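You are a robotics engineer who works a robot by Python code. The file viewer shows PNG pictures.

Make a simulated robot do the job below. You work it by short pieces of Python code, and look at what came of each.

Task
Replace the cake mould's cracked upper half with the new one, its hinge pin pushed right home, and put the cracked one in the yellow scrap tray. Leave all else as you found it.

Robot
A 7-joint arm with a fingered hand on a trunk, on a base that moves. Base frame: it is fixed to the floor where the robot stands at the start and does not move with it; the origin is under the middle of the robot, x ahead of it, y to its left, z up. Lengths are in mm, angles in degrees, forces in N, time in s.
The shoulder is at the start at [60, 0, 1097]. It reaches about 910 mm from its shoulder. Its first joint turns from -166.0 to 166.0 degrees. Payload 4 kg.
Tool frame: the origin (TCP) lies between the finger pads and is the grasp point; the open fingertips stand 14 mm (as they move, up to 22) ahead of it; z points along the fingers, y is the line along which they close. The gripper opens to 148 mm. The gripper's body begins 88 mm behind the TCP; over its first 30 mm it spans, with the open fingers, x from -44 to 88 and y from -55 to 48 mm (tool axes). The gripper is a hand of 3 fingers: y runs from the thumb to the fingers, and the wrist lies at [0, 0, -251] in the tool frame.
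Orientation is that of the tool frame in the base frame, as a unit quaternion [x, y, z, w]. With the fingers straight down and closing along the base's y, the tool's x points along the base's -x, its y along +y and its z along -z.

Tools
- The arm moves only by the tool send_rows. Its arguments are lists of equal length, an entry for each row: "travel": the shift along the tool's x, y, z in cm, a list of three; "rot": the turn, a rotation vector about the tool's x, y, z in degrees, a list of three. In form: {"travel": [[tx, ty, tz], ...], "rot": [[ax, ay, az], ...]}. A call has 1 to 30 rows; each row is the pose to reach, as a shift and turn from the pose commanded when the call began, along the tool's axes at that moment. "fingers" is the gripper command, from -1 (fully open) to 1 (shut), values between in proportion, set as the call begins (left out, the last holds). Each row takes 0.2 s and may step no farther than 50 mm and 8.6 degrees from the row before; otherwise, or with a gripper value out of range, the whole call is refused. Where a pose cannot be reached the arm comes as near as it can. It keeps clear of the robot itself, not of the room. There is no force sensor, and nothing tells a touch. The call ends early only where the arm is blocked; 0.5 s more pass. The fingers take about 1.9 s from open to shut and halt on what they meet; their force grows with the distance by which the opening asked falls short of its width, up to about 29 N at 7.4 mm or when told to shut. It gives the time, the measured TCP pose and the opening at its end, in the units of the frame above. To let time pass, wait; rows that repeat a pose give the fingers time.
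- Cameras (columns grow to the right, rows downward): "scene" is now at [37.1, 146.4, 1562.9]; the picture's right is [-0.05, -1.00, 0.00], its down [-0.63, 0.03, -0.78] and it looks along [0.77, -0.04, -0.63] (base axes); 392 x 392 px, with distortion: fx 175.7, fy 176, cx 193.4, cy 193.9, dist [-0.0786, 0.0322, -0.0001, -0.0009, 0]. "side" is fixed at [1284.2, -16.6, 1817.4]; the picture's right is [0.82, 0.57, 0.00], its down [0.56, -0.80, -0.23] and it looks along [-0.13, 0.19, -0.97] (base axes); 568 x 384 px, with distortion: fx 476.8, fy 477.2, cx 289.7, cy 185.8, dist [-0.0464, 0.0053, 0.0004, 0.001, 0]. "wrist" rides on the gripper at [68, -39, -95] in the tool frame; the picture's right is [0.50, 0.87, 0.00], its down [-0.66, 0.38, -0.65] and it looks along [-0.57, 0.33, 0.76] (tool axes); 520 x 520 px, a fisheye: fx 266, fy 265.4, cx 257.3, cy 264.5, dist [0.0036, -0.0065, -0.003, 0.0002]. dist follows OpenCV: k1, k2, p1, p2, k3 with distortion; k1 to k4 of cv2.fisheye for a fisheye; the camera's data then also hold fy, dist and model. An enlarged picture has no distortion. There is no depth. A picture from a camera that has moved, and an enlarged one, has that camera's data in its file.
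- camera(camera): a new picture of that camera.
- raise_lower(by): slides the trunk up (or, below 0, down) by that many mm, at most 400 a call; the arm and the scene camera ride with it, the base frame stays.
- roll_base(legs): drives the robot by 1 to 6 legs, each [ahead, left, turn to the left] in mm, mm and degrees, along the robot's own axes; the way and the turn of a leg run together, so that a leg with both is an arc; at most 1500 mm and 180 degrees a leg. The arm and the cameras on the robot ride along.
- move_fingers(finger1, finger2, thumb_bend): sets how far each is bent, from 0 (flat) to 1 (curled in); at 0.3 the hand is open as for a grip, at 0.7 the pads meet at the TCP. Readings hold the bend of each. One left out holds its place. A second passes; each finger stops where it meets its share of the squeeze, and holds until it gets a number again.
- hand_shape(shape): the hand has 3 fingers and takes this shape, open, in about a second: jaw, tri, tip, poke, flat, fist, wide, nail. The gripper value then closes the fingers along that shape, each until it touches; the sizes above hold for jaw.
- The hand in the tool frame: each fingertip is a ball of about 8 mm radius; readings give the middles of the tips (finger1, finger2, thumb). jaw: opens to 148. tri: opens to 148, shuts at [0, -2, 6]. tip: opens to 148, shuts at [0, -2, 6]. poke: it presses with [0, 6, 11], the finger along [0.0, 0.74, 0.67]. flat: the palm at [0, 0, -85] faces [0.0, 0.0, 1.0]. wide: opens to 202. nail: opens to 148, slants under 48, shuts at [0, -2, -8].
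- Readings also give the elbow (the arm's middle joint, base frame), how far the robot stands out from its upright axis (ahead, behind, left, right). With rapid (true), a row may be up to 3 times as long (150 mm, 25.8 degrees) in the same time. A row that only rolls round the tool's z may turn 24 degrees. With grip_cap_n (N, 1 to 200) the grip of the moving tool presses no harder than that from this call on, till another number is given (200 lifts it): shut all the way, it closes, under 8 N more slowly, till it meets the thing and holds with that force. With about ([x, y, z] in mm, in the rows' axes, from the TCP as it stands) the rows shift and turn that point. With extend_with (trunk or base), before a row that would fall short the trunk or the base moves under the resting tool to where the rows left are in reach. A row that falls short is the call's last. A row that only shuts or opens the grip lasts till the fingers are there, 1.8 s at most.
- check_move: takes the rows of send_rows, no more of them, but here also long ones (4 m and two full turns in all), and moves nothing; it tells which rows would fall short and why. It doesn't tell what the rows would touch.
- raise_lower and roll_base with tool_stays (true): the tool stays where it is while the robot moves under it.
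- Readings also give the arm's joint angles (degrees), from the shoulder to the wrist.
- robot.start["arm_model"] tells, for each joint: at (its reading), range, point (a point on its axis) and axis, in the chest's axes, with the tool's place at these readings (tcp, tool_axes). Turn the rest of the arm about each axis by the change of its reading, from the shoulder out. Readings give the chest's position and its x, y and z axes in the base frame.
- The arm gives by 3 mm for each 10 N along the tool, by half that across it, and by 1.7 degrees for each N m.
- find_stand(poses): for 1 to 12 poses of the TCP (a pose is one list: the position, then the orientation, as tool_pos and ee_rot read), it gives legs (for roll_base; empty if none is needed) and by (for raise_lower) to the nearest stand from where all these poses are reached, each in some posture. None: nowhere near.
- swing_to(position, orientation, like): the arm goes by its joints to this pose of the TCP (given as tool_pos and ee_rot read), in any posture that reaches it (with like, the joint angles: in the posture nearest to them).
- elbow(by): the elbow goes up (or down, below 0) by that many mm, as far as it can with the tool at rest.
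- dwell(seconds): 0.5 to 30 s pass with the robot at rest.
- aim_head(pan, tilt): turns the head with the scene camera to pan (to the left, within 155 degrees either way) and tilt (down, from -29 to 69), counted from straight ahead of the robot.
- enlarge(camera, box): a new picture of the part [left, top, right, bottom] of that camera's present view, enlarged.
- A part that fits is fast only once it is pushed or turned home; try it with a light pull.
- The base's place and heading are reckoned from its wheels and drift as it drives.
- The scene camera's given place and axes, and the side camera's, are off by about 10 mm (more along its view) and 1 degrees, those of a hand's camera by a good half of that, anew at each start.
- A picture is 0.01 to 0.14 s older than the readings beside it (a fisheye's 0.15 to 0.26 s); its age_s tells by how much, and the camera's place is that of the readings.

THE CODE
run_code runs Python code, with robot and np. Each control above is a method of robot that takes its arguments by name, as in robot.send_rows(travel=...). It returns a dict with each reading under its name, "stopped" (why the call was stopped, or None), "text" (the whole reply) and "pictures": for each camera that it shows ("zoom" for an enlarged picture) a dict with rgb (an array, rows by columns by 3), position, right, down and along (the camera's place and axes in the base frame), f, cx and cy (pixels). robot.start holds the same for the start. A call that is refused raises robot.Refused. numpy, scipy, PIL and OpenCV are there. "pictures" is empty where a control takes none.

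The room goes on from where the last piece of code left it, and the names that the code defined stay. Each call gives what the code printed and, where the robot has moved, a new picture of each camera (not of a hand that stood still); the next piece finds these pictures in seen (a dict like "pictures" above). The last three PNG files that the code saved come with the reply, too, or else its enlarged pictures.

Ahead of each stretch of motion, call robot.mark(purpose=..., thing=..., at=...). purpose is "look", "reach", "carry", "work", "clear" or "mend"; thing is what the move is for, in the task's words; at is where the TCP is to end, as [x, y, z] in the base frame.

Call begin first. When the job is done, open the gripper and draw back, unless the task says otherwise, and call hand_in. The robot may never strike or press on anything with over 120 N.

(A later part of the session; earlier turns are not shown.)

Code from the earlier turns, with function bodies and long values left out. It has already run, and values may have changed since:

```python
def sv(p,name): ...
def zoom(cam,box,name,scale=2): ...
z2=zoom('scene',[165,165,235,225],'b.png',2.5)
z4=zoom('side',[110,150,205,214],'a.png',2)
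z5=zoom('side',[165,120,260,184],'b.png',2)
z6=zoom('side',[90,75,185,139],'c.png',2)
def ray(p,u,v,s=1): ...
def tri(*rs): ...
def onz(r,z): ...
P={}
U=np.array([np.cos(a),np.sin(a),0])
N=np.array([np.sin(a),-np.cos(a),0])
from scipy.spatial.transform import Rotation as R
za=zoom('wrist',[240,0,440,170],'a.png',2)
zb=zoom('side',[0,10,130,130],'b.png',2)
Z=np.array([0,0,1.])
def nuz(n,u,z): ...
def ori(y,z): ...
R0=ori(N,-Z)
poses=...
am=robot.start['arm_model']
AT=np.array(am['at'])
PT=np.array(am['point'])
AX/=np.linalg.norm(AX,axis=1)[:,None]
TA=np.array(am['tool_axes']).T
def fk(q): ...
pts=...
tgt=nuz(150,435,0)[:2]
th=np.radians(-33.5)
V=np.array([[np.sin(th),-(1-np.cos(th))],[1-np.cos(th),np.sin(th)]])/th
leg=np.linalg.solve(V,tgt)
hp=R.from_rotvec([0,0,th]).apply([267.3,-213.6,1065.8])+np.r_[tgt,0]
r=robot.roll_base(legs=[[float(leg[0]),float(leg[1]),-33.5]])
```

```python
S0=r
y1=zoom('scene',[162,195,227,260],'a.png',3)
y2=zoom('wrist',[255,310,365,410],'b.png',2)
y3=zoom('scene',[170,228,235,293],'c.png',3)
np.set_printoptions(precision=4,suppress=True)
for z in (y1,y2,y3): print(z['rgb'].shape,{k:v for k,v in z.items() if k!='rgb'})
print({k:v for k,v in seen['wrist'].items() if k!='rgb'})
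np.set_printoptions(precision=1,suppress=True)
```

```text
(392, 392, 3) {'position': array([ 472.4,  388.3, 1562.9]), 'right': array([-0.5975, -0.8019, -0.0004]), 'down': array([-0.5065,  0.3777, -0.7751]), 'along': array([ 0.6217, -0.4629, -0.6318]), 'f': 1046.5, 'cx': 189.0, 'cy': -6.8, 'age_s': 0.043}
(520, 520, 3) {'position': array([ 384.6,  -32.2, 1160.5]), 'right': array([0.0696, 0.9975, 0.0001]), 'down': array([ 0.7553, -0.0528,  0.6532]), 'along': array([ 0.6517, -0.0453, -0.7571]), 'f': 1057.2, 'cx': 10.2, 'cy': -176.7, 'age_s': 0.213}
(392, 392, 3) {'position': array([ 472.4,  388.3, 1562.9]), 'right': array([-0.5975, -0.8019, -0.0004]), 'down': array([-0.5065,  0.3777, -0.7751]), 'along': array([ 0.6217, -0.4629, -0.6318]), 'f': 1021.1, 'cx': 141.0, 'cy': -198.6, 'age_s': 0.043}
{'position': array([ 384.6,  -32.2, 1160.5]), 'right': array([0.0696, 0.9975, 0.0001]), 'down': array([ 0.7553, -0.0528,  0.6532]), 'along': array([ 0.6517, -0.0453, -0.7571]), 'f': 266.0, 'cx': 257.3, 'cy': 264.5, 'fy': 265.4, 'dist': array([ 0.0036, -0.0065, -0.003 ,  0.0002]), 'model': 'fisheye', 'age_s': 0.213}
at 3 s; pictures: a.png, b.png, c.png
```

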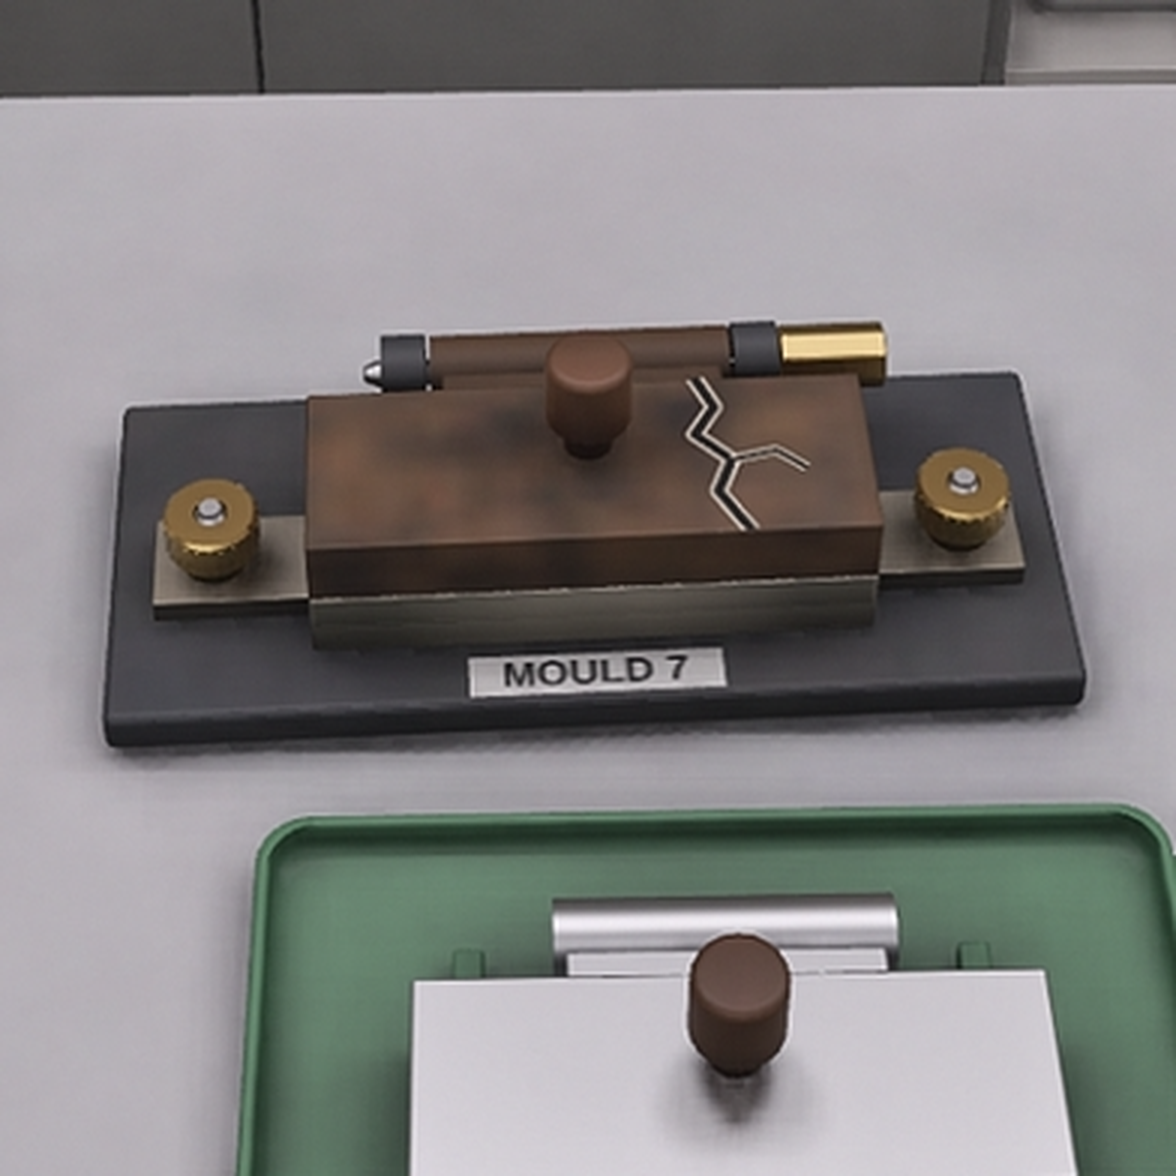

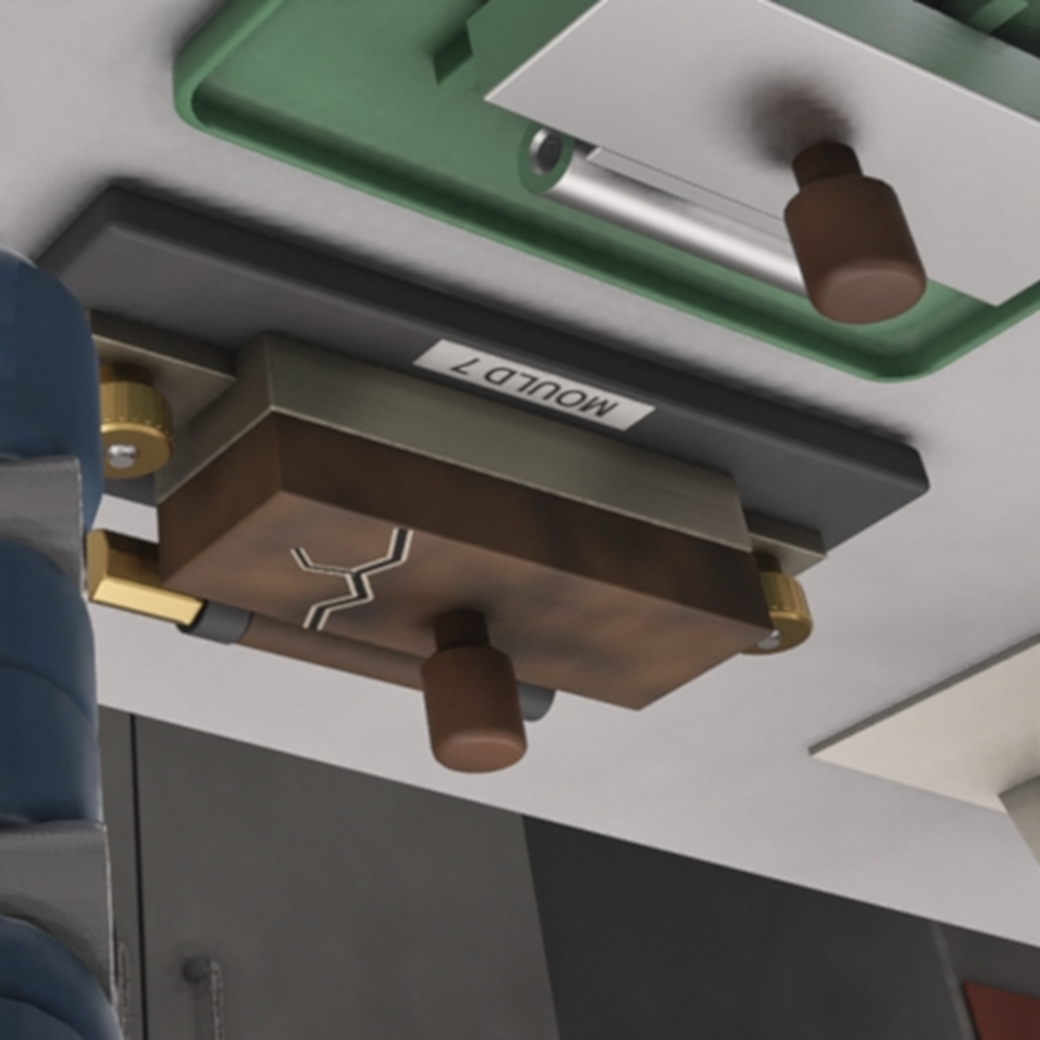

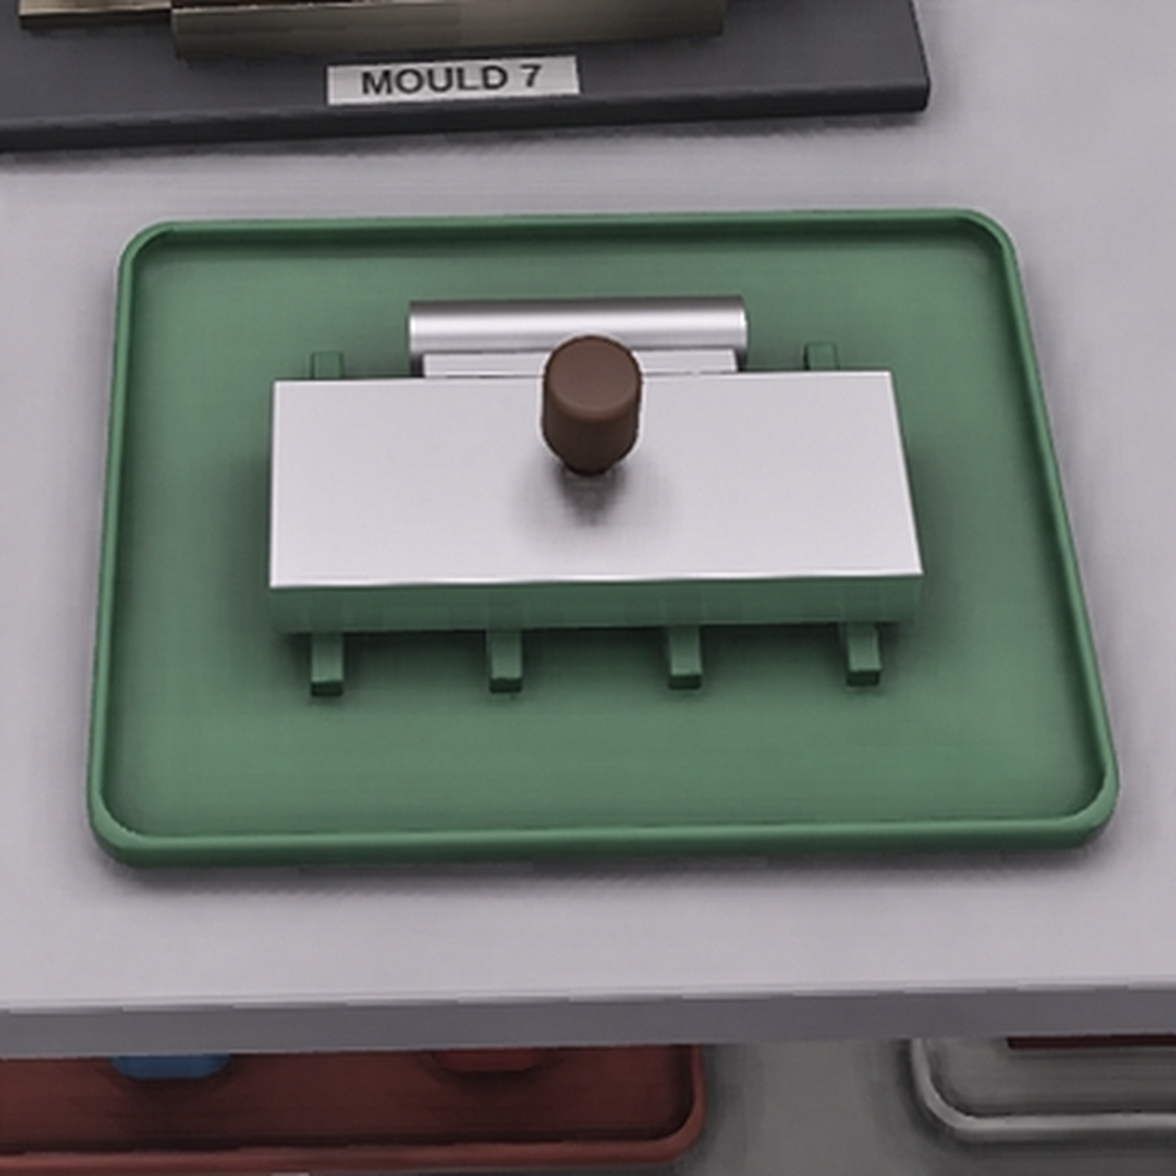

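```python
from scipy.optimize import least_squares
OBS=[]  # (point, camtag, pic, u, v, scale, sigma_px_in_scaled)
def add(tag,p,s,d,sig=1.5):
    for k,(u,v) in d.items(): OBS.append((k,tag,p,u,v,s,sig))
add('scene0',z2,2.5,{k:a for k,(a,b) in pts.items() if k not in('baseFL','baseBL','headend')})
add('scene0',z2,2.5,{'lTL':(420,387),'lTR':(555,433),'lBR':(545,449),'lBL':(408,402),'headend':(740,321)},2)
for k,(a,(z,u,v)) in pts.items():
    if k not in('baseFL','baseBL'): add('side',z,2,{k:(u,v)},2.5)
add('side',z5,2,{'tip':(535,642)},2)
add('scene',y1,3,{'oldknob':(588,362),'studL':(209,508),'studR':(962,476),'oFL':(307,549),'oFR':(881,526),'oBR':(857,374),'oBL':(307,397),'oFLb':(310,598),'oFRb':(879,574),'lTL':(468,657),'lTR':(722,647),'lBR':(725,685),'lBL':(472,698),'tip':(365,373),'headend':(885,353)})
add('scene',y3,3,{'newknob':(592,377),'nFL':(271,586),'nFR':(922,573),'nBR':(890,372),'nBL':(274,381)})
add('wrist',y2,2,{'oldknob':(479,749),'studR':(121,458),'studL':(769,640),'oFR':(281,490),'oBR':(161,585),'oBL':(639,709),'oFL':(771,628),'oFRb':(272,408),'oFLb':(752,553),'lBR':(440,340),'lTR':(415,362),'lBL':(655,408),'lTL':(624,430),'nBR':(486,97),'nBL':(997,305),'newknob':(870,290)},2)
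def cam_of(p,e):
    Rc=np.c_[p['right'],p['down'],p['along']].astype(float); Rc=R.from_matrix(Rc).as_matrix()
    return np.array(p['position'],float)+Rc@e[:3], Rc@R.from_rotvec(np.radians(e[3:6])).as_matrix()
def proj(p,e,X,s=1,drift=None):
    o,Rc=cam_of(p,e); X=np.array(X,float)
    if drift is not None: X=R.from_rotvec([0,0,np.radians(drift[2])]).apply(X-[360,285,0])+[360+drift[0],285+drift[1],0]
    c=(X-o)@Rc
    return (np.stack([p['cx']+p['f']*c[...,0]/c[...,2],p['cy']+p['f']*c[...,1]/c[...,2]],-1)+0.5)*s-0.5
E={'scene':np.zeros(6),'side':np.zeros(6),'wrist':np.zeros(6)}; DR=np.zeros(3)
EXTRA=[]
def ba():
    global DR
    names=sorted({o[0] for o in OBS})
    X0=[]
    for k in names:
        if k not in P: P[k]=tri(*[ray(o[2],o[3],o[4],o[5]) for o in OBS if o[0]==k])[0]
        X0.append(P[k])
    x0=np.r_[E['scene'],E['side'],E['wrist'],DR,np.ravel(X0)]
    def res(x):
        e={'scene':x[:6],'scene0':x[:6],'side':x[6:12],'wrist':x[12:18]};dr=x[18:21];X=dict(zip(names,x[21:].reshape(-1,3)))
        out=[]
        for k,t,p,u,v,s,sg in OBS: out+=list((proj(p,e[t],X[k],s,dr if t=='scene0' else None)-[u,v])/sg)
        out+=list(x[:6]/[7,7,12,.7,.7,.7])+list(x[6:12]/[10,10,14,.8,.8,.8])+list(x[12:18]/[4,4,6,.5,.5,.5])+list(dr/[6,6,.6])
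        for f in EXTRA: out+=list(f(X,e))
        return np.array(out)
    s=least_squares(res,x0,loss='soft_l1',f_scale=2);x=s.x
    E['scene'],E['side'],E['wrist'],DR=x[:6],x[6:12],x[12:18],x[18:21]
    for k,v in zip(names,x[21:].reshape(-1,3)):P[k]=v
    rr=res(x)[:2*len(OBS)].reshape(-1,2)
    print('rms',np.sqrt((rr**2).mean()),[(o[0],o[1],q.round(1)) for o,q in zip(OBS,rr) if np.abs(q).max()>2.2])
    print({k:v.round(2).tolist() for k,v in E.items()},DR)
    return names
def level(X,e):
    o=[]
    for g in (['oFL','oFR','oBR','oBL'],['nFL','nFR','nBR','nBL'],['studL','studR'],['lTL','lTR','lBR','lBL']):
        zz=np.array([X[k][2] for k in g]); o+=list((zz-zz.mean())/0.3)
    return o
EXTRA.append(level)
def show(names):
    for k in names: print(k,np.array([P[k]@N,P[k]@U,P[k][2]]))
    for a,b in [('oFR','oFL'),('oBR','oBL'),('nFR','nFL'),('nBR','nBL'),('studR','studL'),('headend','tip')]:
        d=P[b]-P[a]; print(a,b,round(np.linalg.norm(d),1),round(np.degrees(np.arctan2(d[1],d[0])),2))
show(ba())
```

```text
Traceback (most recent call last):
  File "code11", line 5, in <module>
    add('scene0',z2,2.5,{k:a for k,(a,b) in pts.items() if k not in('baseFL','baseBL','headend')})
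                                            ^^^^^^^^^
AttributeError: 'list' object has no attribute 'items'
at 3 s; pictures: none, as the robot has not moved
```

```python
pts0={'oldknob':((532,229),(z4,694,135)),'studR':((731,394),(z4,164,420)),'studL':((328,259),(z5,677,308)),
'oFR':((653,381),(z4,243,192)),'oBR':((703,312),(z4,346,487)),'oFL':((347,283),(z5,457,201)),'oBL':((408,222),(z5,574,490)),
'newknob':((388,504),(z6,505,243)),'nFR':((511,688),(z6,99,304)),'nBR':((579,609),(z6,181,571)),'nFL':((190,551),(z6,921,18)),'nBL':((266,479),(z6,1012,278)),
'headend':((740,321),(z4,338,622))}
OBS=[]
add('scene0',z2,2.5,{k:a for k,(a,b) in pts0.items() if k!='headend'})
add('scene0',z2,2.5,{'lTL':(420,387),'lTR':(555,433),'lBR':(545,449),'lBL':(408,402),'headend':(740,321)},2)
for k,(a,(z,u,v)) in pts0.items(): add('side',z,2,{k:(u,v)},2.5)
add('side',z5,2,{'tip':(535,642)},2)
add('scene',y1,3,{'oldknob':(588,362),'studL':(209,508),'studR':(962,476),'oFL':(307,549),'oFR':(881,526),'oBR':(857,374),'oBL':(307,397),'oFLb':(310,598),'oFRb':(879,574),'lTL':(468,657),'lTR':(722,647),'lBR':(725,685),'lBL':(472,698),'tip':(365,373),'headend':(885,353)})
add('scene',y3,3,{'newknob':(592,377),'nFL':(271,586),'nFR':(922,573),'nBR':(890,372),'nBL':(274,381)})
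add('wrist',y2,2,{'oldknob':(479,749),'studR':(121,458),'studL':(769,640),'oFR':(281,490),'oBR':(161,585),'oBL':(639,709),'oFL':(771,628),'oFRb':(272,408),'oFLb':(752,553),'lBR':(440,340),'lTR':(415,362),'lBL':(655,408),'lTL':(624,430),'nBR':(486,97),'nBL':(997,305),'newknob':(870,290)},2)
def cam_of(p,e):
    Rc=np.c_[p['right'],p['down'],p['along']].astype(float); Rc=R.from_matrix(Rc).as_matrix()
    return np.array(p['position'],float)+Rc@e[:3], Rc@R.from_rotvec(np.radians(e[3:6])).as_matrix()
def proj(p,e,X,s=1,drift=None):
    o,Rc=cam_of(p,e); X=np.array(X,float)
    if drift is not None: X=R.from_rotvec([0,0,np.radians(drift[2])]).apply(X-[360,285,0])+[360+drift[0],285+drift[1],0]
    c=(X-o)@Rc
    return (np.stack([p['cx']+p['f']*c[...,0]/c[...,2],p['cy']+p['f']*c[...,1]/c[...,2]],-1)+0.5)*s-0.5
E={'scene':np.zeros(6),'side':np.zeros(6),'wrist':np.zeros(6)}; DR=np.zeros(3)
EXTRA=[]
def ba():
    global DR
    names=sorted({o[0] for o in OBS})
    X0=[]
    for k in names:
        if k not in P: P[k]=tri(*[ray(o[2],o[3],o[4],o[5]) for o in OBS if o[0]==k])[0]
        X0.append(P[k])
    x0=np.r_[E['scene'],E['side'],E['wrist'],DR,np.ravel(X0)]
    def res(x):
        e={'scene':x[:6],'scene0':x[:6],'side':x[6:12],'wrist':x[12:18]};dr=x[18:21];X=dict(zip(names,x[21:].reshape(-1,3)))
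        out=[]
        for k,t,p,u,v,s,sg in OBS: out+=list((proj(p,e[t],X[k],s,dr if t=='scene0' else None)-[u,v])/sg)
        out+=list(x[:6]/[7,7,12,.7,.7,.7])+list(x[6:12]/[10,10,14,.8,.8,.8])+list(x[12:18]/[4,4,6,.5,.5,.5])+list(dr/[6,6,.6])
        for f in EXTRA: out+=list(f(X,e))
        return np.array(out)
    s=least_squares(res,x0,loss='soft_l1',f_scale=2,max_nfev=30);x=s.x
    E['scene'],E['side'],E['wrist'],DR=x[:6],x[6:12],x[12:18],x[18:21]
    for k,v in zip(names,x[21:].reshape(-1,3)):P[k]=v
    rr=res(x)[:2*len(OBS)].reshape(-1,2)
    print('rms',np.sqrt((rr**2).mean()),[(o[0],o[1],q.round(1)) for o,q in zip(OBS,rr) if np.abs(q).max()>2.2])
    print({k:v.round(2).tolist() for k,v in E.items()},DR)
    return names
def level(X,e):
    o=[]
    for g in (['oFL','oFR','oBR','oBL'],['nFL','nFR','nBR','nBL'],['studL','studR'],['lTL','lTR','lBR','lBL']):
        zz=np.array([X[k][2] for k in g]); o+=list((zz-zz.mean())/0.3)
    return o
EXTRA.append(level)
def show(names):
    for k in names: print(k,np.array([P[k]@N,P[k]@U,P[k][2]]))
    for a,b in [('oFR','oFL'),('oBR','oBL'),('nFR','nFL'),('nBR','nBL'),('studR','studL'),('headend','tip')]:
        d=P[b]-P[a]; print(a,b,round(np.linalg.norm(d),1),round(np.degrees(np.arctan2(d[1],d[0])),2))
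show(ba())
```

```text
rms 0.6749799172201684 [('oBR', 'scene0', array([0.2, 2.9])), ('newknob', 'scene0', array([0.7, 3.9]))]
{'scene': [-4.29, -4.25, -3.33, -0.4, -0.71, -0.55], 'side': [-5.66, 9.61, -0.8, 0.02, -0.35, 0.74], 'wrist': [1.45, 9.19, -0.65, -0.47, 0.24, -0.28]} [-0.2  5.   0.9]
headend [810.4 459.3 911.8]
lBL [720.5 581.6 879.3]
lBR [721.2 512.6 879.1]
lTL [734.1 582.3 879.2]
lTR [733.4 512.7 879.3]
nBL [624.3 598.4 895.6]
nBR [618.2 444.9 895.4]
nFL [569.8 600.4 895.4]
nFR [564.2 446.9 895.4]
newknob [600.1 522.7 928.1]
oBL [793.5 624.3 921.8]
oBR [793.  470.3 922.1]
oFL [738.8 624.  921.5]
oFLb [739.2 624.1 901.1]
oFR [738.3 470.5 921.6]
oFRb [738.5 470.  900.9]
oldknob [771.3 547.2 954.7]
studL [765.9 651.4 908.2]
studR [765.4 443.2 908.2]
tip [811.8 608.5 910.9]
oFR oFL 153.5 57.32
oBR oBL 154.0 57.32
nFR nFL 153.6 55.41
nBR nBL 153.6 55.23
studR studL 208.2 57.36
headend tip 149.2 56.95
at 3 s; pictures: none, as the robot has not moved
```

```python
from scipy.spatial.transform import Slerp
from scipy.interpolate import PchipInterpolator
LAST=S0
CMD=[np.array(S0['tool_pos'],float),R.from_quat(S0['ee_rot'])]
def tn(X): X=np.array(X); return np.array([X@N,X@U,X[2]])
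def mkrows(wps,v=40,w=7.5,nmin=2,hold=0,lin=False):
    p0,r0=CMD
    ps=[p0]+[np.array(a,float) for a,b in wps]; rs=[r0]+[b for a,b in wps]
    c=[0]
    for i in range(1,len(ps)): c.append(c[-1]+max(np.linalg.norm(ps[i]-ps[i-1])/v,np.degrees((rs[i-1].inv()*rs[i]).magnitude())/w,1e-3))
    f=PchipInterpolator(c,np.array(ps)); sl=Slerp(c,R.concatenate(rs))
    if lin or len(ps)==2: f=lambda t:np.array([np.interp(t,c,np.array(ps)[:,k]) for k in range(3)])
    n=max(nmin,int(np.ceil(c[-1]))+ (2 if c[-1]>2.5 else 0))
    while True:
        wt=np.minimum(1,np.minimum(np.arange(1,n+1),np.arange(n,0,-1))/2.5); t=np.cumsum(wt)/wt.sum()*c[-1]; t[-1]=c[-1]; t=np.minimum(t,c[-1])
        PP=[f(x) for x in t]; RR=[sl(x) for x in t]
        a=[p0]+PP; b=[r0]+RR
        if all(np.linalg.norm(a[i+1]-a[i])<48 and np.degrees((b[i].inv()*b[i+1]).magnitude())<8.4 for i in range(n)): break
        n+=1
    PP+=[PP[-1]]*hold; RR+=[RR[-1]]*hold
    return [(r0.inv().apply(p-p0)/10).tolist() for p in PP],[np.degrees((r0.inv()*q).as_rotvec()).tolist() for q in RR]
def rep(r):
    e=np.degrees((R.from_quat(r['ee_rot'])*CMD[1].inv()).as_rotvec())
    print('t',r['time'],'stopped',r['stopped'],'tcp(nuz)',tn(r['tool_pos']),'cmd',tn(CMD[0]),'roterr',tn(e),'w',r['grip_width'],'bend',r['bend'],'tips',r['fingertips'],'q',r['joint angles'],'chest',r['chest position'])
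def go(wps,v=40,w=7.5,nmin=2,hold=0,lin=False,check=False,**kw):
    global LAST
    tr,ro=mkrows(wps,v,w,nmin,hold,lin)
    if check: print(len(tr),robot.check_move(travel=tr,rot=ro)['text']); return
    r=robot.send_rows(travel=tr,rot=ro,**kw); LAST=r
    CMD[0]=np.array(wps[-1][0],float); CMD[1]=wps[-1][1]
    rep(r)
    if r['stopped']: print(r['text'])
    return r
a=np.radians(57.33); U=np.array([np.cos(a),np.sin(a),0]); N=np.array([np.sin(a),-np.cos(a),0]); R0=ori(N,-Z)
for k in ('headend','tip','oBR','oldknob','newknob'): print(k,tn(P[k]))
W=[(nuz(800,455,1030),R0)]
go(W+[(nuz(820,464,917),R0),(nuz(820,320,917),R0)],check=True)
robot.mark(purpose='reach',thing='hinge pin',at=W[-1][0].tolist())
r=go(W,fingers=0.3)
```

```text
headend [809.  461.7 911.8]
tip [810.  610.9 910.9]
oBR [791.6 472.7 922.1]
oldknob [769.7 549.5 954.7]
newknob [598.6 524.5 928.1]
24 every row is in reach
fingertips at the last pose, as now bent (base frame): [[937.0, -135.0, 911.0], [861.0, -255.0, 911.0], [795.0, -128.0, 911.0]]
t 6.0 stopped None tcp(nuz) [ 800.9  457.  1031.2] cmd [ 800.  455. 1030.] roterr [-0.2  0.1  0.1] w 51.6 bend [0.56, 0.56, 0.56] tips [[29.4, 16.5, 5.3], [-28.8, 17.4, 6.9], [0.4, -33.5, 6.0]] q [0.3, 46.8, 8.2, 53.4, -6.3, 80.3, 5.1] chest [359.9, 288.3, 1096.2]
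at 6 s; pictures: scene, wrist, side
```

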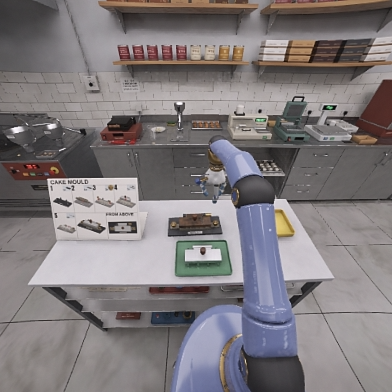

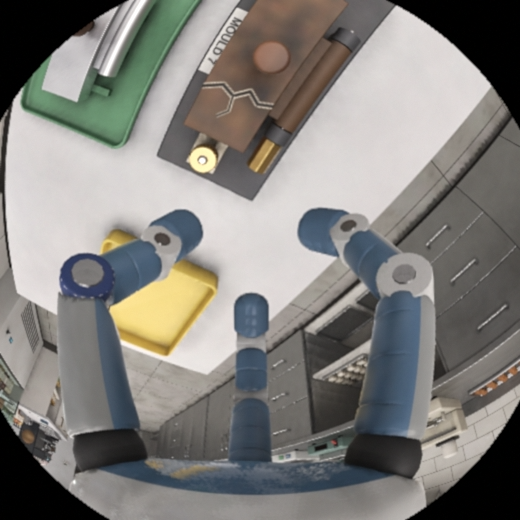

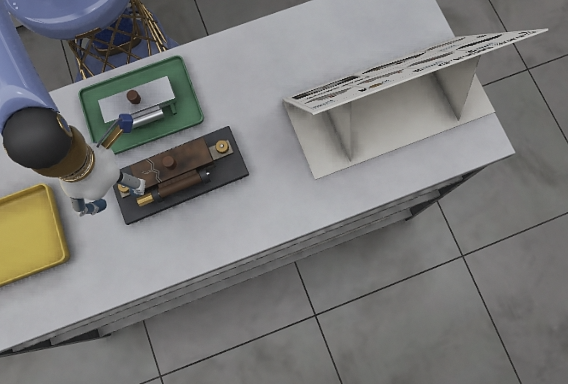

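```python
S1=LAST
w1=zoom('wrist',[180,80,300,200],'a.png',2)
w2=zoom('wrist',[225,0,365,140],'b.png',2)
s1=zoom('scene',[182,150,247,215],'c.png',3)
print(tn(seen['wrist']['position']),tn(w1['position']))
```

```text
[ 762.5  524.1 1123.9] [ 762.5  524.1 1123.9]
at 6 s; pictures: a.png, b.png, c.png
```

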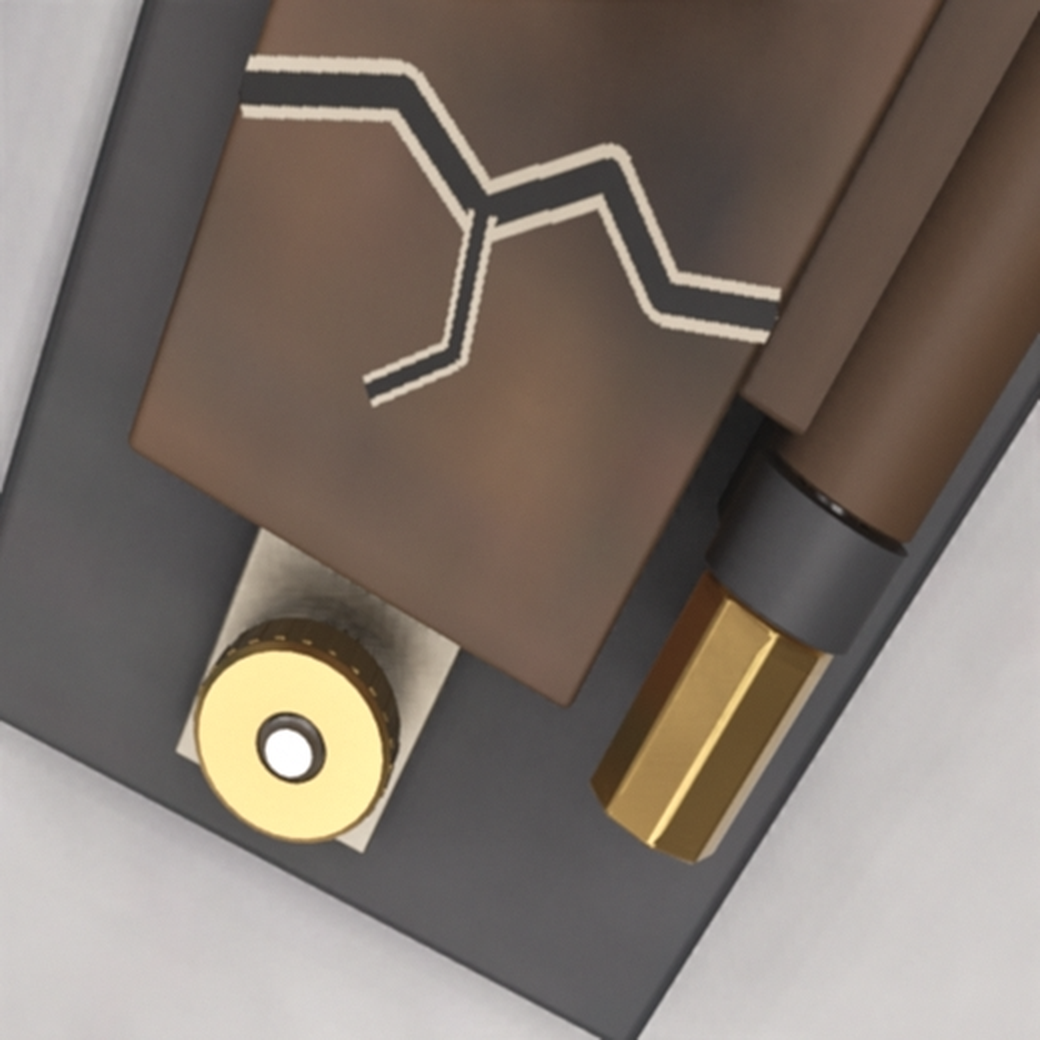

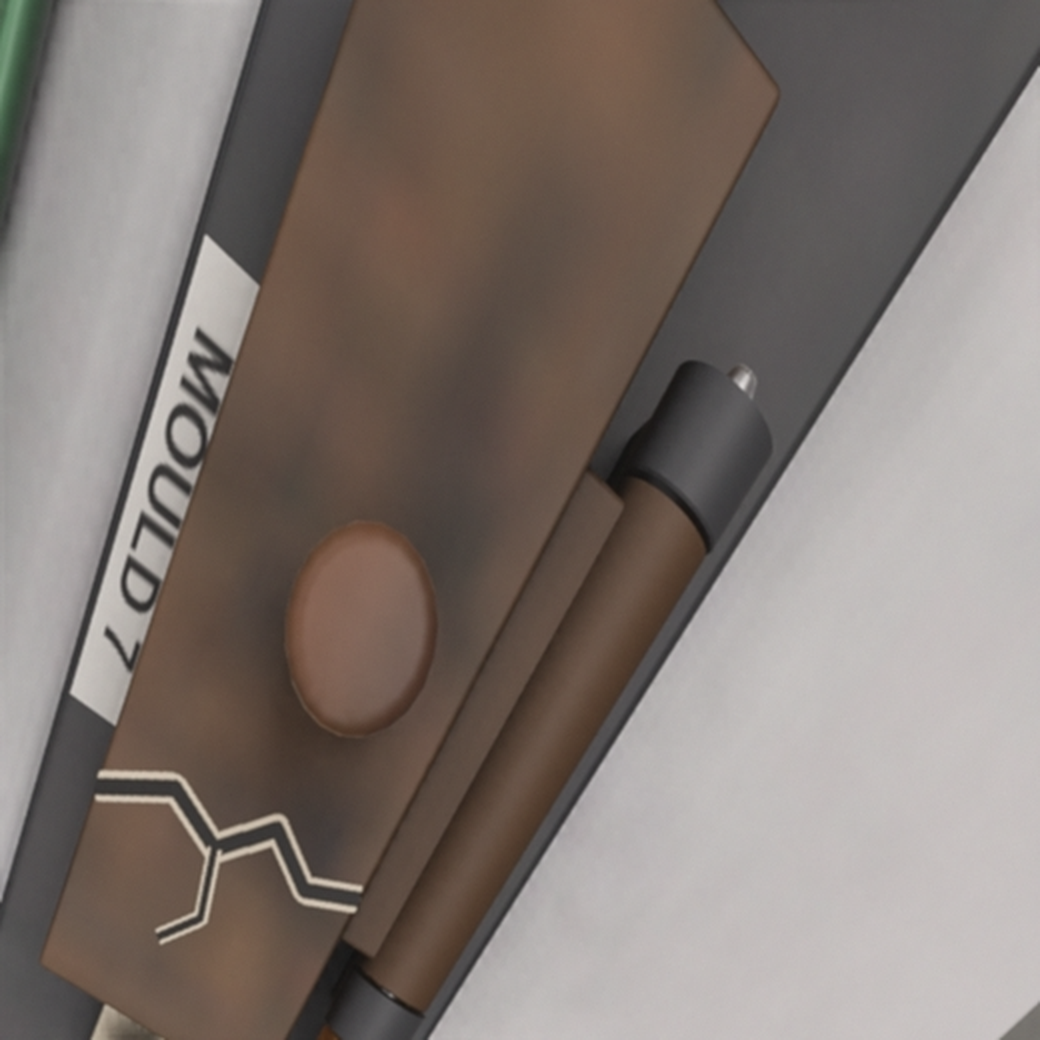

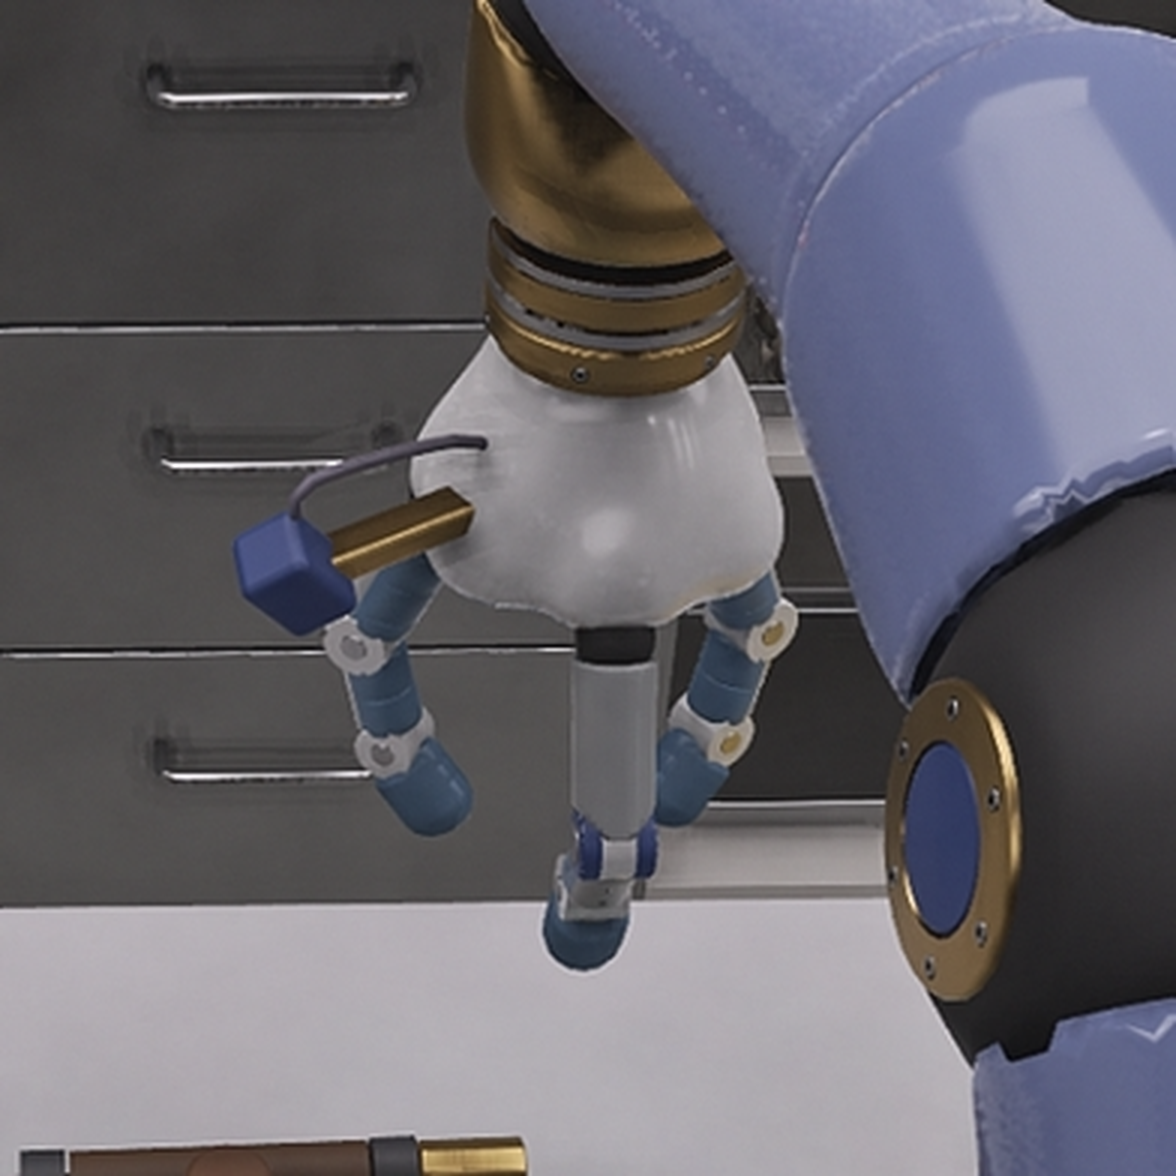

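```python
w3=zoom('wrist',[140,180,370,360],'a.png',2)
w4=zoom('wrist',[30,0,170,140],'b.png',2)
d1=zoom('side',[50,150,170,230],'c.png',2)
```

```text
at 6 s; pictures: a.png, b.png, c.png
```

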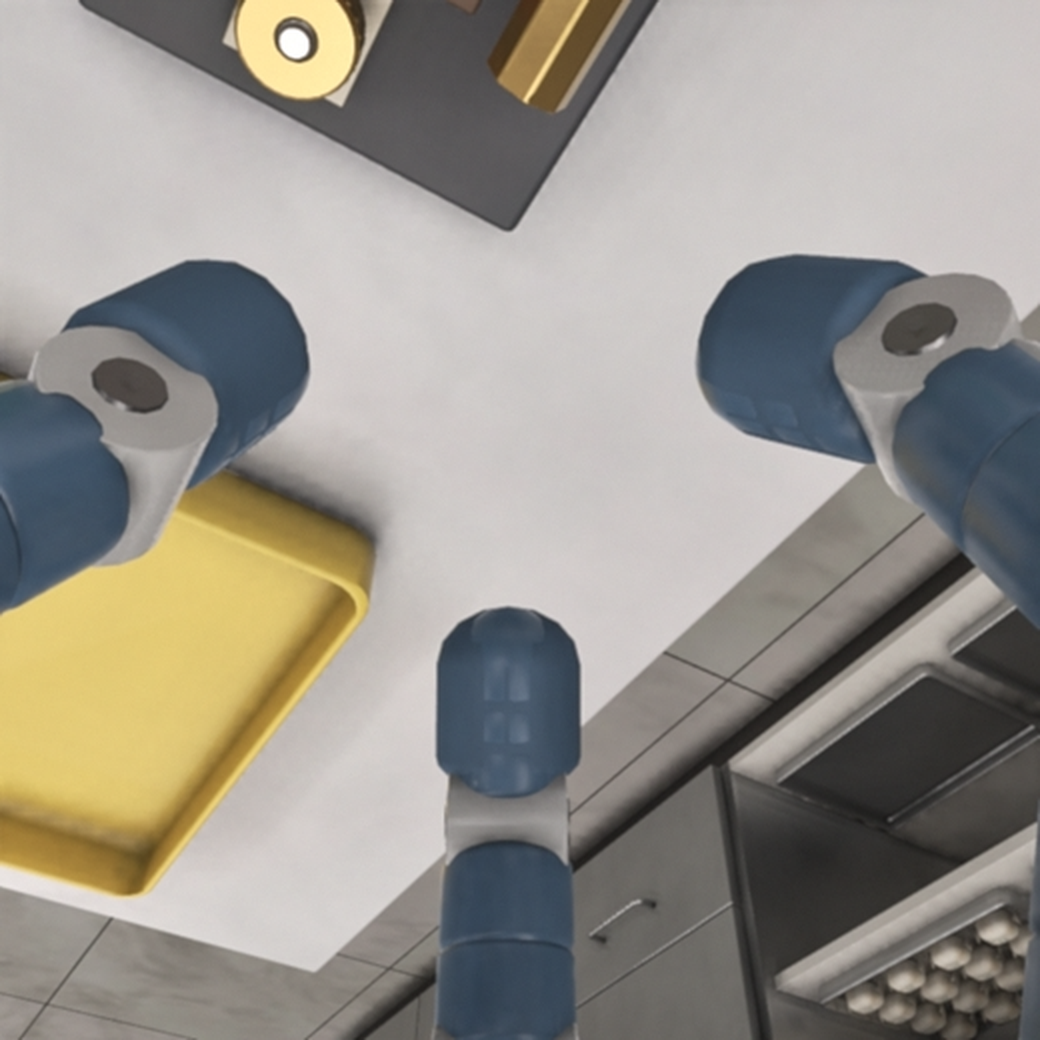

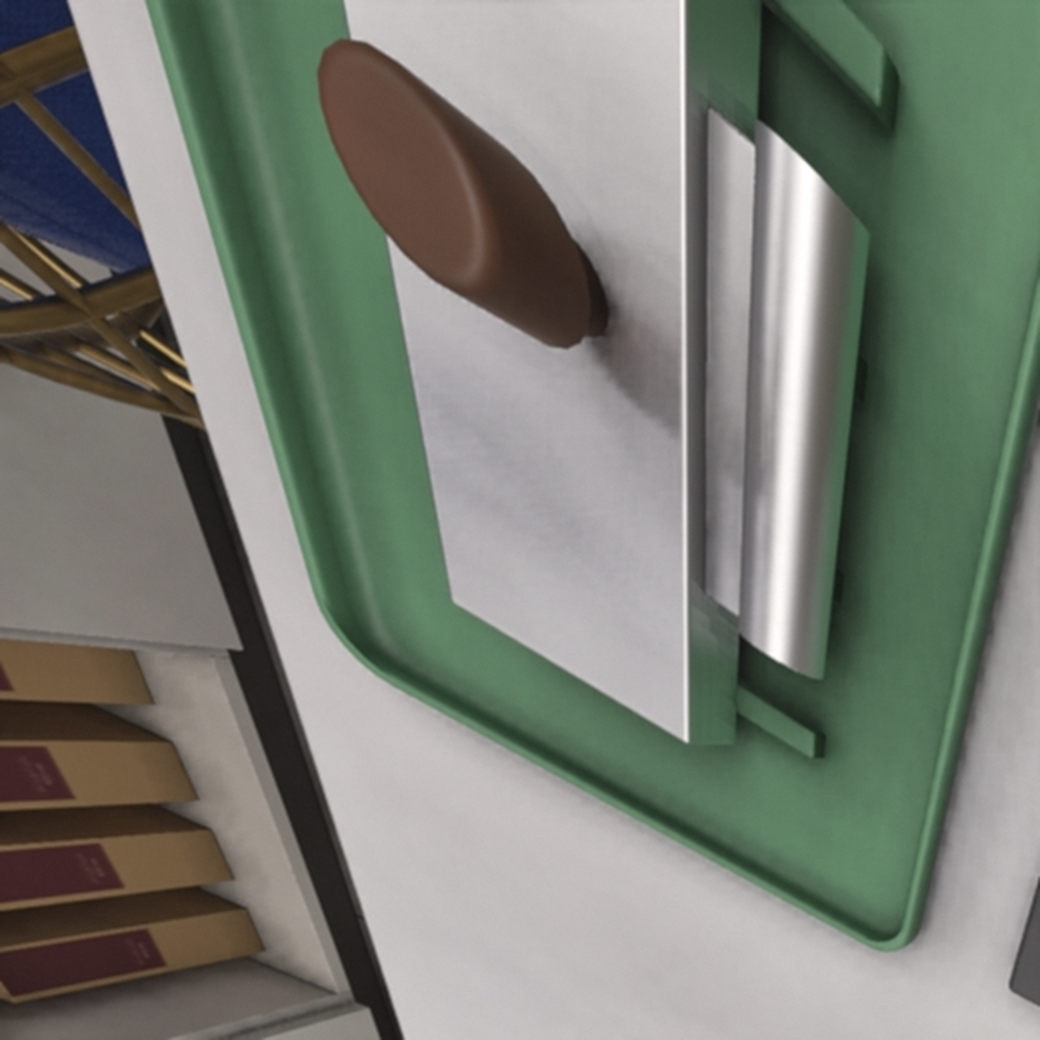

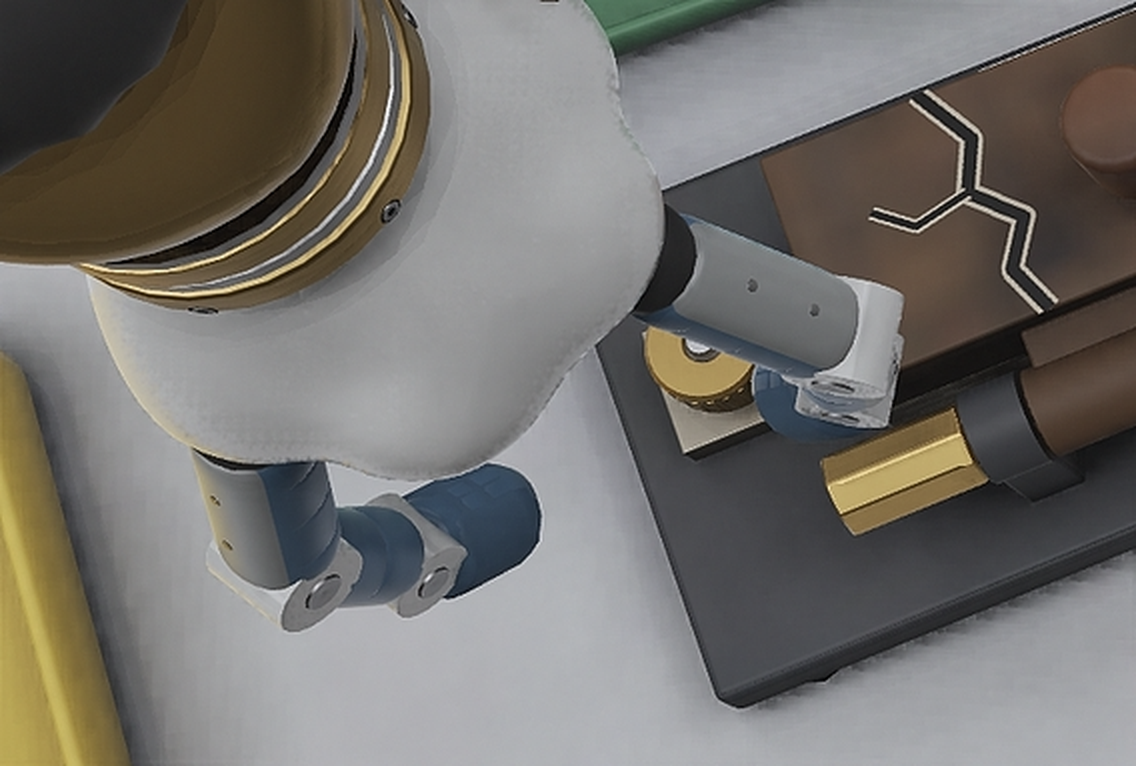

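```python
add('wrist',w1,2,{'oFR':(129,443),'oBR':(569,709),'studR':(288,753),'ck1':(367,390),'ck2':(457,353),'ck3':(483,207)},3)
add('side',z4,2,{'ck1':(384,263),'ck2':(440,277),'ck3':(510,234)},2)
add('scene',y1,3,{'ck1':(806,466),'ck2':(776,450),'ck3':(729,461)},1.5)
add('wrist',w2,2,{'oBL':(780,94),'oFR':(41,962),'lBL':(206,235),'lBR':(70,692),'oldknob':(362,628),'tip':(744,370)},4)
add('wrist',w4,2,{'nFR':(453,602),'nBR':(688,741)},4)
show(ba())
def toolpose(p):
    # tool pose implied by a wrist picture's nominal camera pose
    Rc=R.from_matrix(np.c_[p['right'],p['down'],p['along']].astype(float)).as_matrix()
    Rt=Rc@RCT.T
    return np.array(p['position'])-Rt@CT,Rt
rt=np.array([0.5,np.sqrt(3)/2,0]); al=np.array([-0.6533*np.sqrt(3)/2,0.6533*.5,0.7571]); al/=np.linalg.norm(al); RCT=np.c_[rt,np.cross(al,rt),al]; CT=np.array([68.,-39.2,-94.5])
for S,p in ((robot.start,za),(S0,y2),(S1,w1)):
    tp,Rt=toolpose(p); print(tp-np.array(S['tool_pos']),np.degrees((R.from_matrix(Rt)*R.from_quat(S['ee_rot']).inv()).as_rotvec()))
tp,Rt=toolpose(w3)
tips=np.array([[29.2,16.9,6],[-29.2,16.9,6],[0,-33.7,6]])
X=tp+tips@Rt.T
print(w3['f'],proj(w3,np.zeros(6),X,2),proj(w3,E['wrist'],X,2),'depth',(X-w3['position'])@w3['along'])
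print('scene',proj(s1,E['scene'],X,3),s1['f'],(X-s1['position'])@s1['along'],'side',proj(d1,E['side'],X,2),d1['f'],(X-d1['position'])@d1['along'])
```

```text
rms 0.6418911190423312 [('oBR', 'scene0', array([0.5, 3. ])), ('newknob', 'scene0', array([0.6, 3.5]))]
{'scene': [-0.36, 3.1, -6.32, -0.58, -0.52, -0.5], 'side': [-13.89, 12.82, 5.54, 0.35, -0.35, 0.91], 'wrist': [1.11, -0.78, -5.51, -0.07, 0.11, -0.11]} [ 1.4 -1.7  0.9]
ck1 [749.9 484.4 915. ]
ck2 [756.3 492.1 915.2]
ck3 [753.5 505.  914.6]
headend [801.2 455.2 904.1]
lBL [711.2 577.9 871.5]
lBR [711.6 508.6 871.5]
lTL [724.6 578.5 871.6]
lTR [723.9 508.7 871.6]
nBL [614.3 594.7 888.7]
nBR [608.3 440.8 888.5]
nFL [559.7 596.6 888.5]
nFR [554.2 442.8 888.5]
newknob [590.2 518.8 921.5]
oBL [784.3 620.5 914.1]
oBR [783.9 466.2 914.5]
oFL [729.4 620.3 913.9]
oFLb [729.8 620.5 893.4]
oFR [729.  466.4 914.2]
oFRb [729.1 465.9 893.5]
oldknob [762.1 543.5 947.3]
studL [756.5 647.7 900.6]
studR [756.2 438.9 900.7]
tip [802.3 604.9 903.3]
oFR oFL 153.9 57.18
oBR oBL 154.3 57.19
nFR nFL 153.9 55.28
nBR nBL 154.0 55.12
studR studL 208.8 57.24
headend tip 149.7 56.9
[-0.4 -0.2 -1. ] [-0.  0. -0.]
[ 1.6  0.1 -0.2] [ 0.1 -0.  -0. ]
[-0.2 -1.4 -1.6] [-0.  -0.  -0.1]
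536.9 [[801.4 317.8]
 [532.  631.7]
 [262.3 317.7]] [[777.5 331.6]
 [521.9 630.7]
 [262.7 330.4]] depth [116.4 149.4 116.4]
scene [[434.1 815.3]
 [651.2 807. ]
 [570.2 938.4]] 1048.0 [833.8 836.8 796.1] side [[810.7 385.7]
 [507.1 507.6]
 [574.8 201.6]] 2203.0 [813.5 808.2 821.7]
at 6 s; pictures: none, as the robot has not moved
```

```python
POSES={}   # id -> [pos, Rmat]
def regpose(pid,S,wp,cmd=None):
    tp,Rt=toolpose(wp); l=[tp,np.array(S['tool_pos'],float)]+([np.array(cmd)] if cmd is not None else [])
    POSES[pid]=[np.mean(l,0),Rt]
def tagw(p,pid):
    p['pid']=pid; p['position']=POSES[pid][0]+POSES[pid][1]@CT
regpose('S0',S0,y2); regpose('S1',S1,w1,CMD[0])
tagw(y2,'S0')
for p in (w1,w2,w3,w4): tagw(p,'S1')
TOBS=[] # (pid, point in tool, tag, pic,u,v,s,sig)
for t,uv in zip(tips,[(778,340),(508.5,664),(228,345)]): TOBS.append(('S1',t,'wrist',w3,*uv,2,5))
for t,uv in zip(tips,[(440,802),(677,795),(586.5,938)]): TOBS.append(('S1',t,'scene',s1,*uv,3,4))
for t,uv in zip(tips[:2],[(797,392),(495,515)]): TOBS.append(('S1',t,'side',d1,*uv,2,5))
DP={}
def projw(p,e,X,s,dp): return proj(p,e,np.array(X)-(dp[p['pid']] if 'pid' in p else 0),s)
def ba():
    global DR
    names=sorted({o[0] for o in OBS}); pids=sorted(POSES); m=21+3*len(pids)
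    X0=[]
    for k in names:
        if k not in P: P[k]=tri(*[ray(o[2],o[3],o[4],o[5]) for o in OBS if o[0]==k])[0]
        X0.append(P[k])
    x0=np.r_[E['scene'],E['side'],E['wrist'],DR,np.ravel([DP.get(i,np.zeros(3)) for i in pids]),np.ravel(X0)]
    C={}
    for o in OBS: C.setdefault((id(o[2]),o[1]),[]).append(o)
    G=[(l[0][1],l[0][2],l[0][5],[o[0] for o in l],np.array([[o[3],o[4]] for o in l]),np.array([[o[6]] for o in l])) for l in C.values()]
    lab=[(o[0],o[1],o[2].get('pid')) for l in C.values() for o in l]+[('tip',o[2],o[0]) for o in TOBS]
    def res(x):
        e={'scene':x[:6],'scene0':x[:6],'side':x[6:12],'wrist':x[12:18]};dr=x[18:21];dp=dict(zip(pids,x[21:m].reshape(-1,3)));X=dict(zip(names,x[m:].reshape(-1,3)))
        out=[]
        for t,p,s,ks,uv,sg in G:
            XX=np.array([X[k] for k in ks])
            out+=list((((proj(p,e[t],XX,s,dr) if t=='scene0' else projw(p,e[t],XX,s,dp))-uv)/sg).ravel())
        for pid,pt,t,p,u,v,s,sg in TOBS: out+=list((projw(p,e[t],POSES[pid][0]+dp[pid]+POSES[pid][1]@pt,s,dp)-[u,v])/sg)
        out+=list(x[:6]/[7,7,12,.7,.7,.7])+list(x[6:12]/[10,10,14,.8,.8,.8])+list(x[12:18]/[4,4,6,.5,.5,.5])+list(dr/[6,6,.6])+list(x[21:m]/0.6)
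        for f in EXTRA: out+=list(f(X,e))
        return np.array(out)
    s=least_squares(res,x0,loss='soft_l1',f_scale=2,max_nfev=30);x=s.x
    E['scene'],E['side'],E['wrist'],DR=x[:6],x[6:12],x[12:18],x[18:21]
    for k,v in zip(pids,x[21:m].reshape(-1,3)):DP[k]=v
    for k,v in zip(names,x[m:].reshape(-1,3)):P[k]=v
    rr=res(x)[:2*len(lab)].reshape(-1,2)
    print('rms',np.sqrt((rr**2).mean()),[(o,q.round(1)) for o,q in zip(lab,rr) if np.abs(q).max()>2.2 or o[0]=='tip'])
    print({k:v.round(2).tolist() for k,v in E.items()},DR,{k:tn(POSES[k][0]+v) for k,v in DP.items()})
    return names
show(ba())
```

```text
rms 0.8780614938664841 [(('oBR', 'scene0', None), array([0.6, 3.1])), (('oFL', 'scene0', None), array([ 0.7, -2.2])), (('newknob', 'scene0', None), array([0.6, 3.5])), (('tip', 'side', None), array([-0.3, -0.6])), (('tip', 'scene', None), array([-0.8,  0.4])), (('tip', 'wrist', 'S1'), array([1. , 1.6])), (('tip', 'wrist', 'S1'), array([-2. ,  2.5])), (('tip', 'wrist', 'S1'), array([ 0.6, -2.6])), (('tip', 'wrist', 'S1'), array([3.3, 1.4])), (('tip', 'scene', 'S1'), array([0.2, 1.3])), (('tip', 'scene', 'S1'), array([-4.7,  1.1])), (('tip', 'scene', 'S1'), array([-2.2, -1.9])), (('tip', 'side', 'S1'), array([ 0.1, -1.6])), (('tip', 'side', 'S1'), array([-0.2, -1.7]))]
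{'scene': [-4.71, 5.62, -5.71, -0.58, -0.33, -0.52], 'side': [-12.87, 6.59, 5.71, -0.07, -0.29, 0.98], 'wrist': [2.67, -3.48, -3.49, -0.09, 0.09, -0.06]} [ 1.2 -2.   0.9] {'S0': array([ 409.7,  217.8, 1066.4]), 'S1': array([ 800.5,  455.8, 1030. ])}
ck1 [749.8 485.8 911.8]
ck2 [756.2 493.5 911.9]
ck3 [753.4 506.4 911.3]
headend [801.  456.4 900.9]
lBL [711.2 579.5 867.9]
lBR [711.5 510.1 867.9]
lTL [724.5 580.  868. ]
lTR [723.9 510.2 868. ]
nBL [614.3 596.6 884.8]
nBR [608.1 442.4 884.7]
nFL [559.7 598.6 884.6]
nFR [553.9 444.5 884.7]
newknob [590.  520.7 917.8]
oBL [784.4 622.1 910.6]
oBR [783.8 467.4 911.1]
oFL [729.4 622.1 910.5]
oFLb [729.8 622.2 889.9]
oFR [728.8 467.8 910.7]
oFRb [729.1 467.3 889.8]
oldknob [762. 545. 944.]
studL [756.6 649.5 897.1]
studR [756.  440.1 897.2]
tip [802.4 606.5 899.8]
oFR oFL 154.3 57.12
oBR oBL 154.7 57.13
nFR nFL 154.3 55.18
nBR nBL 154.4 55.05
studR studL 209.4 57.18
headend tip 150.1 56.81
at 6 s; pictures: none, as the robot has not moved
```

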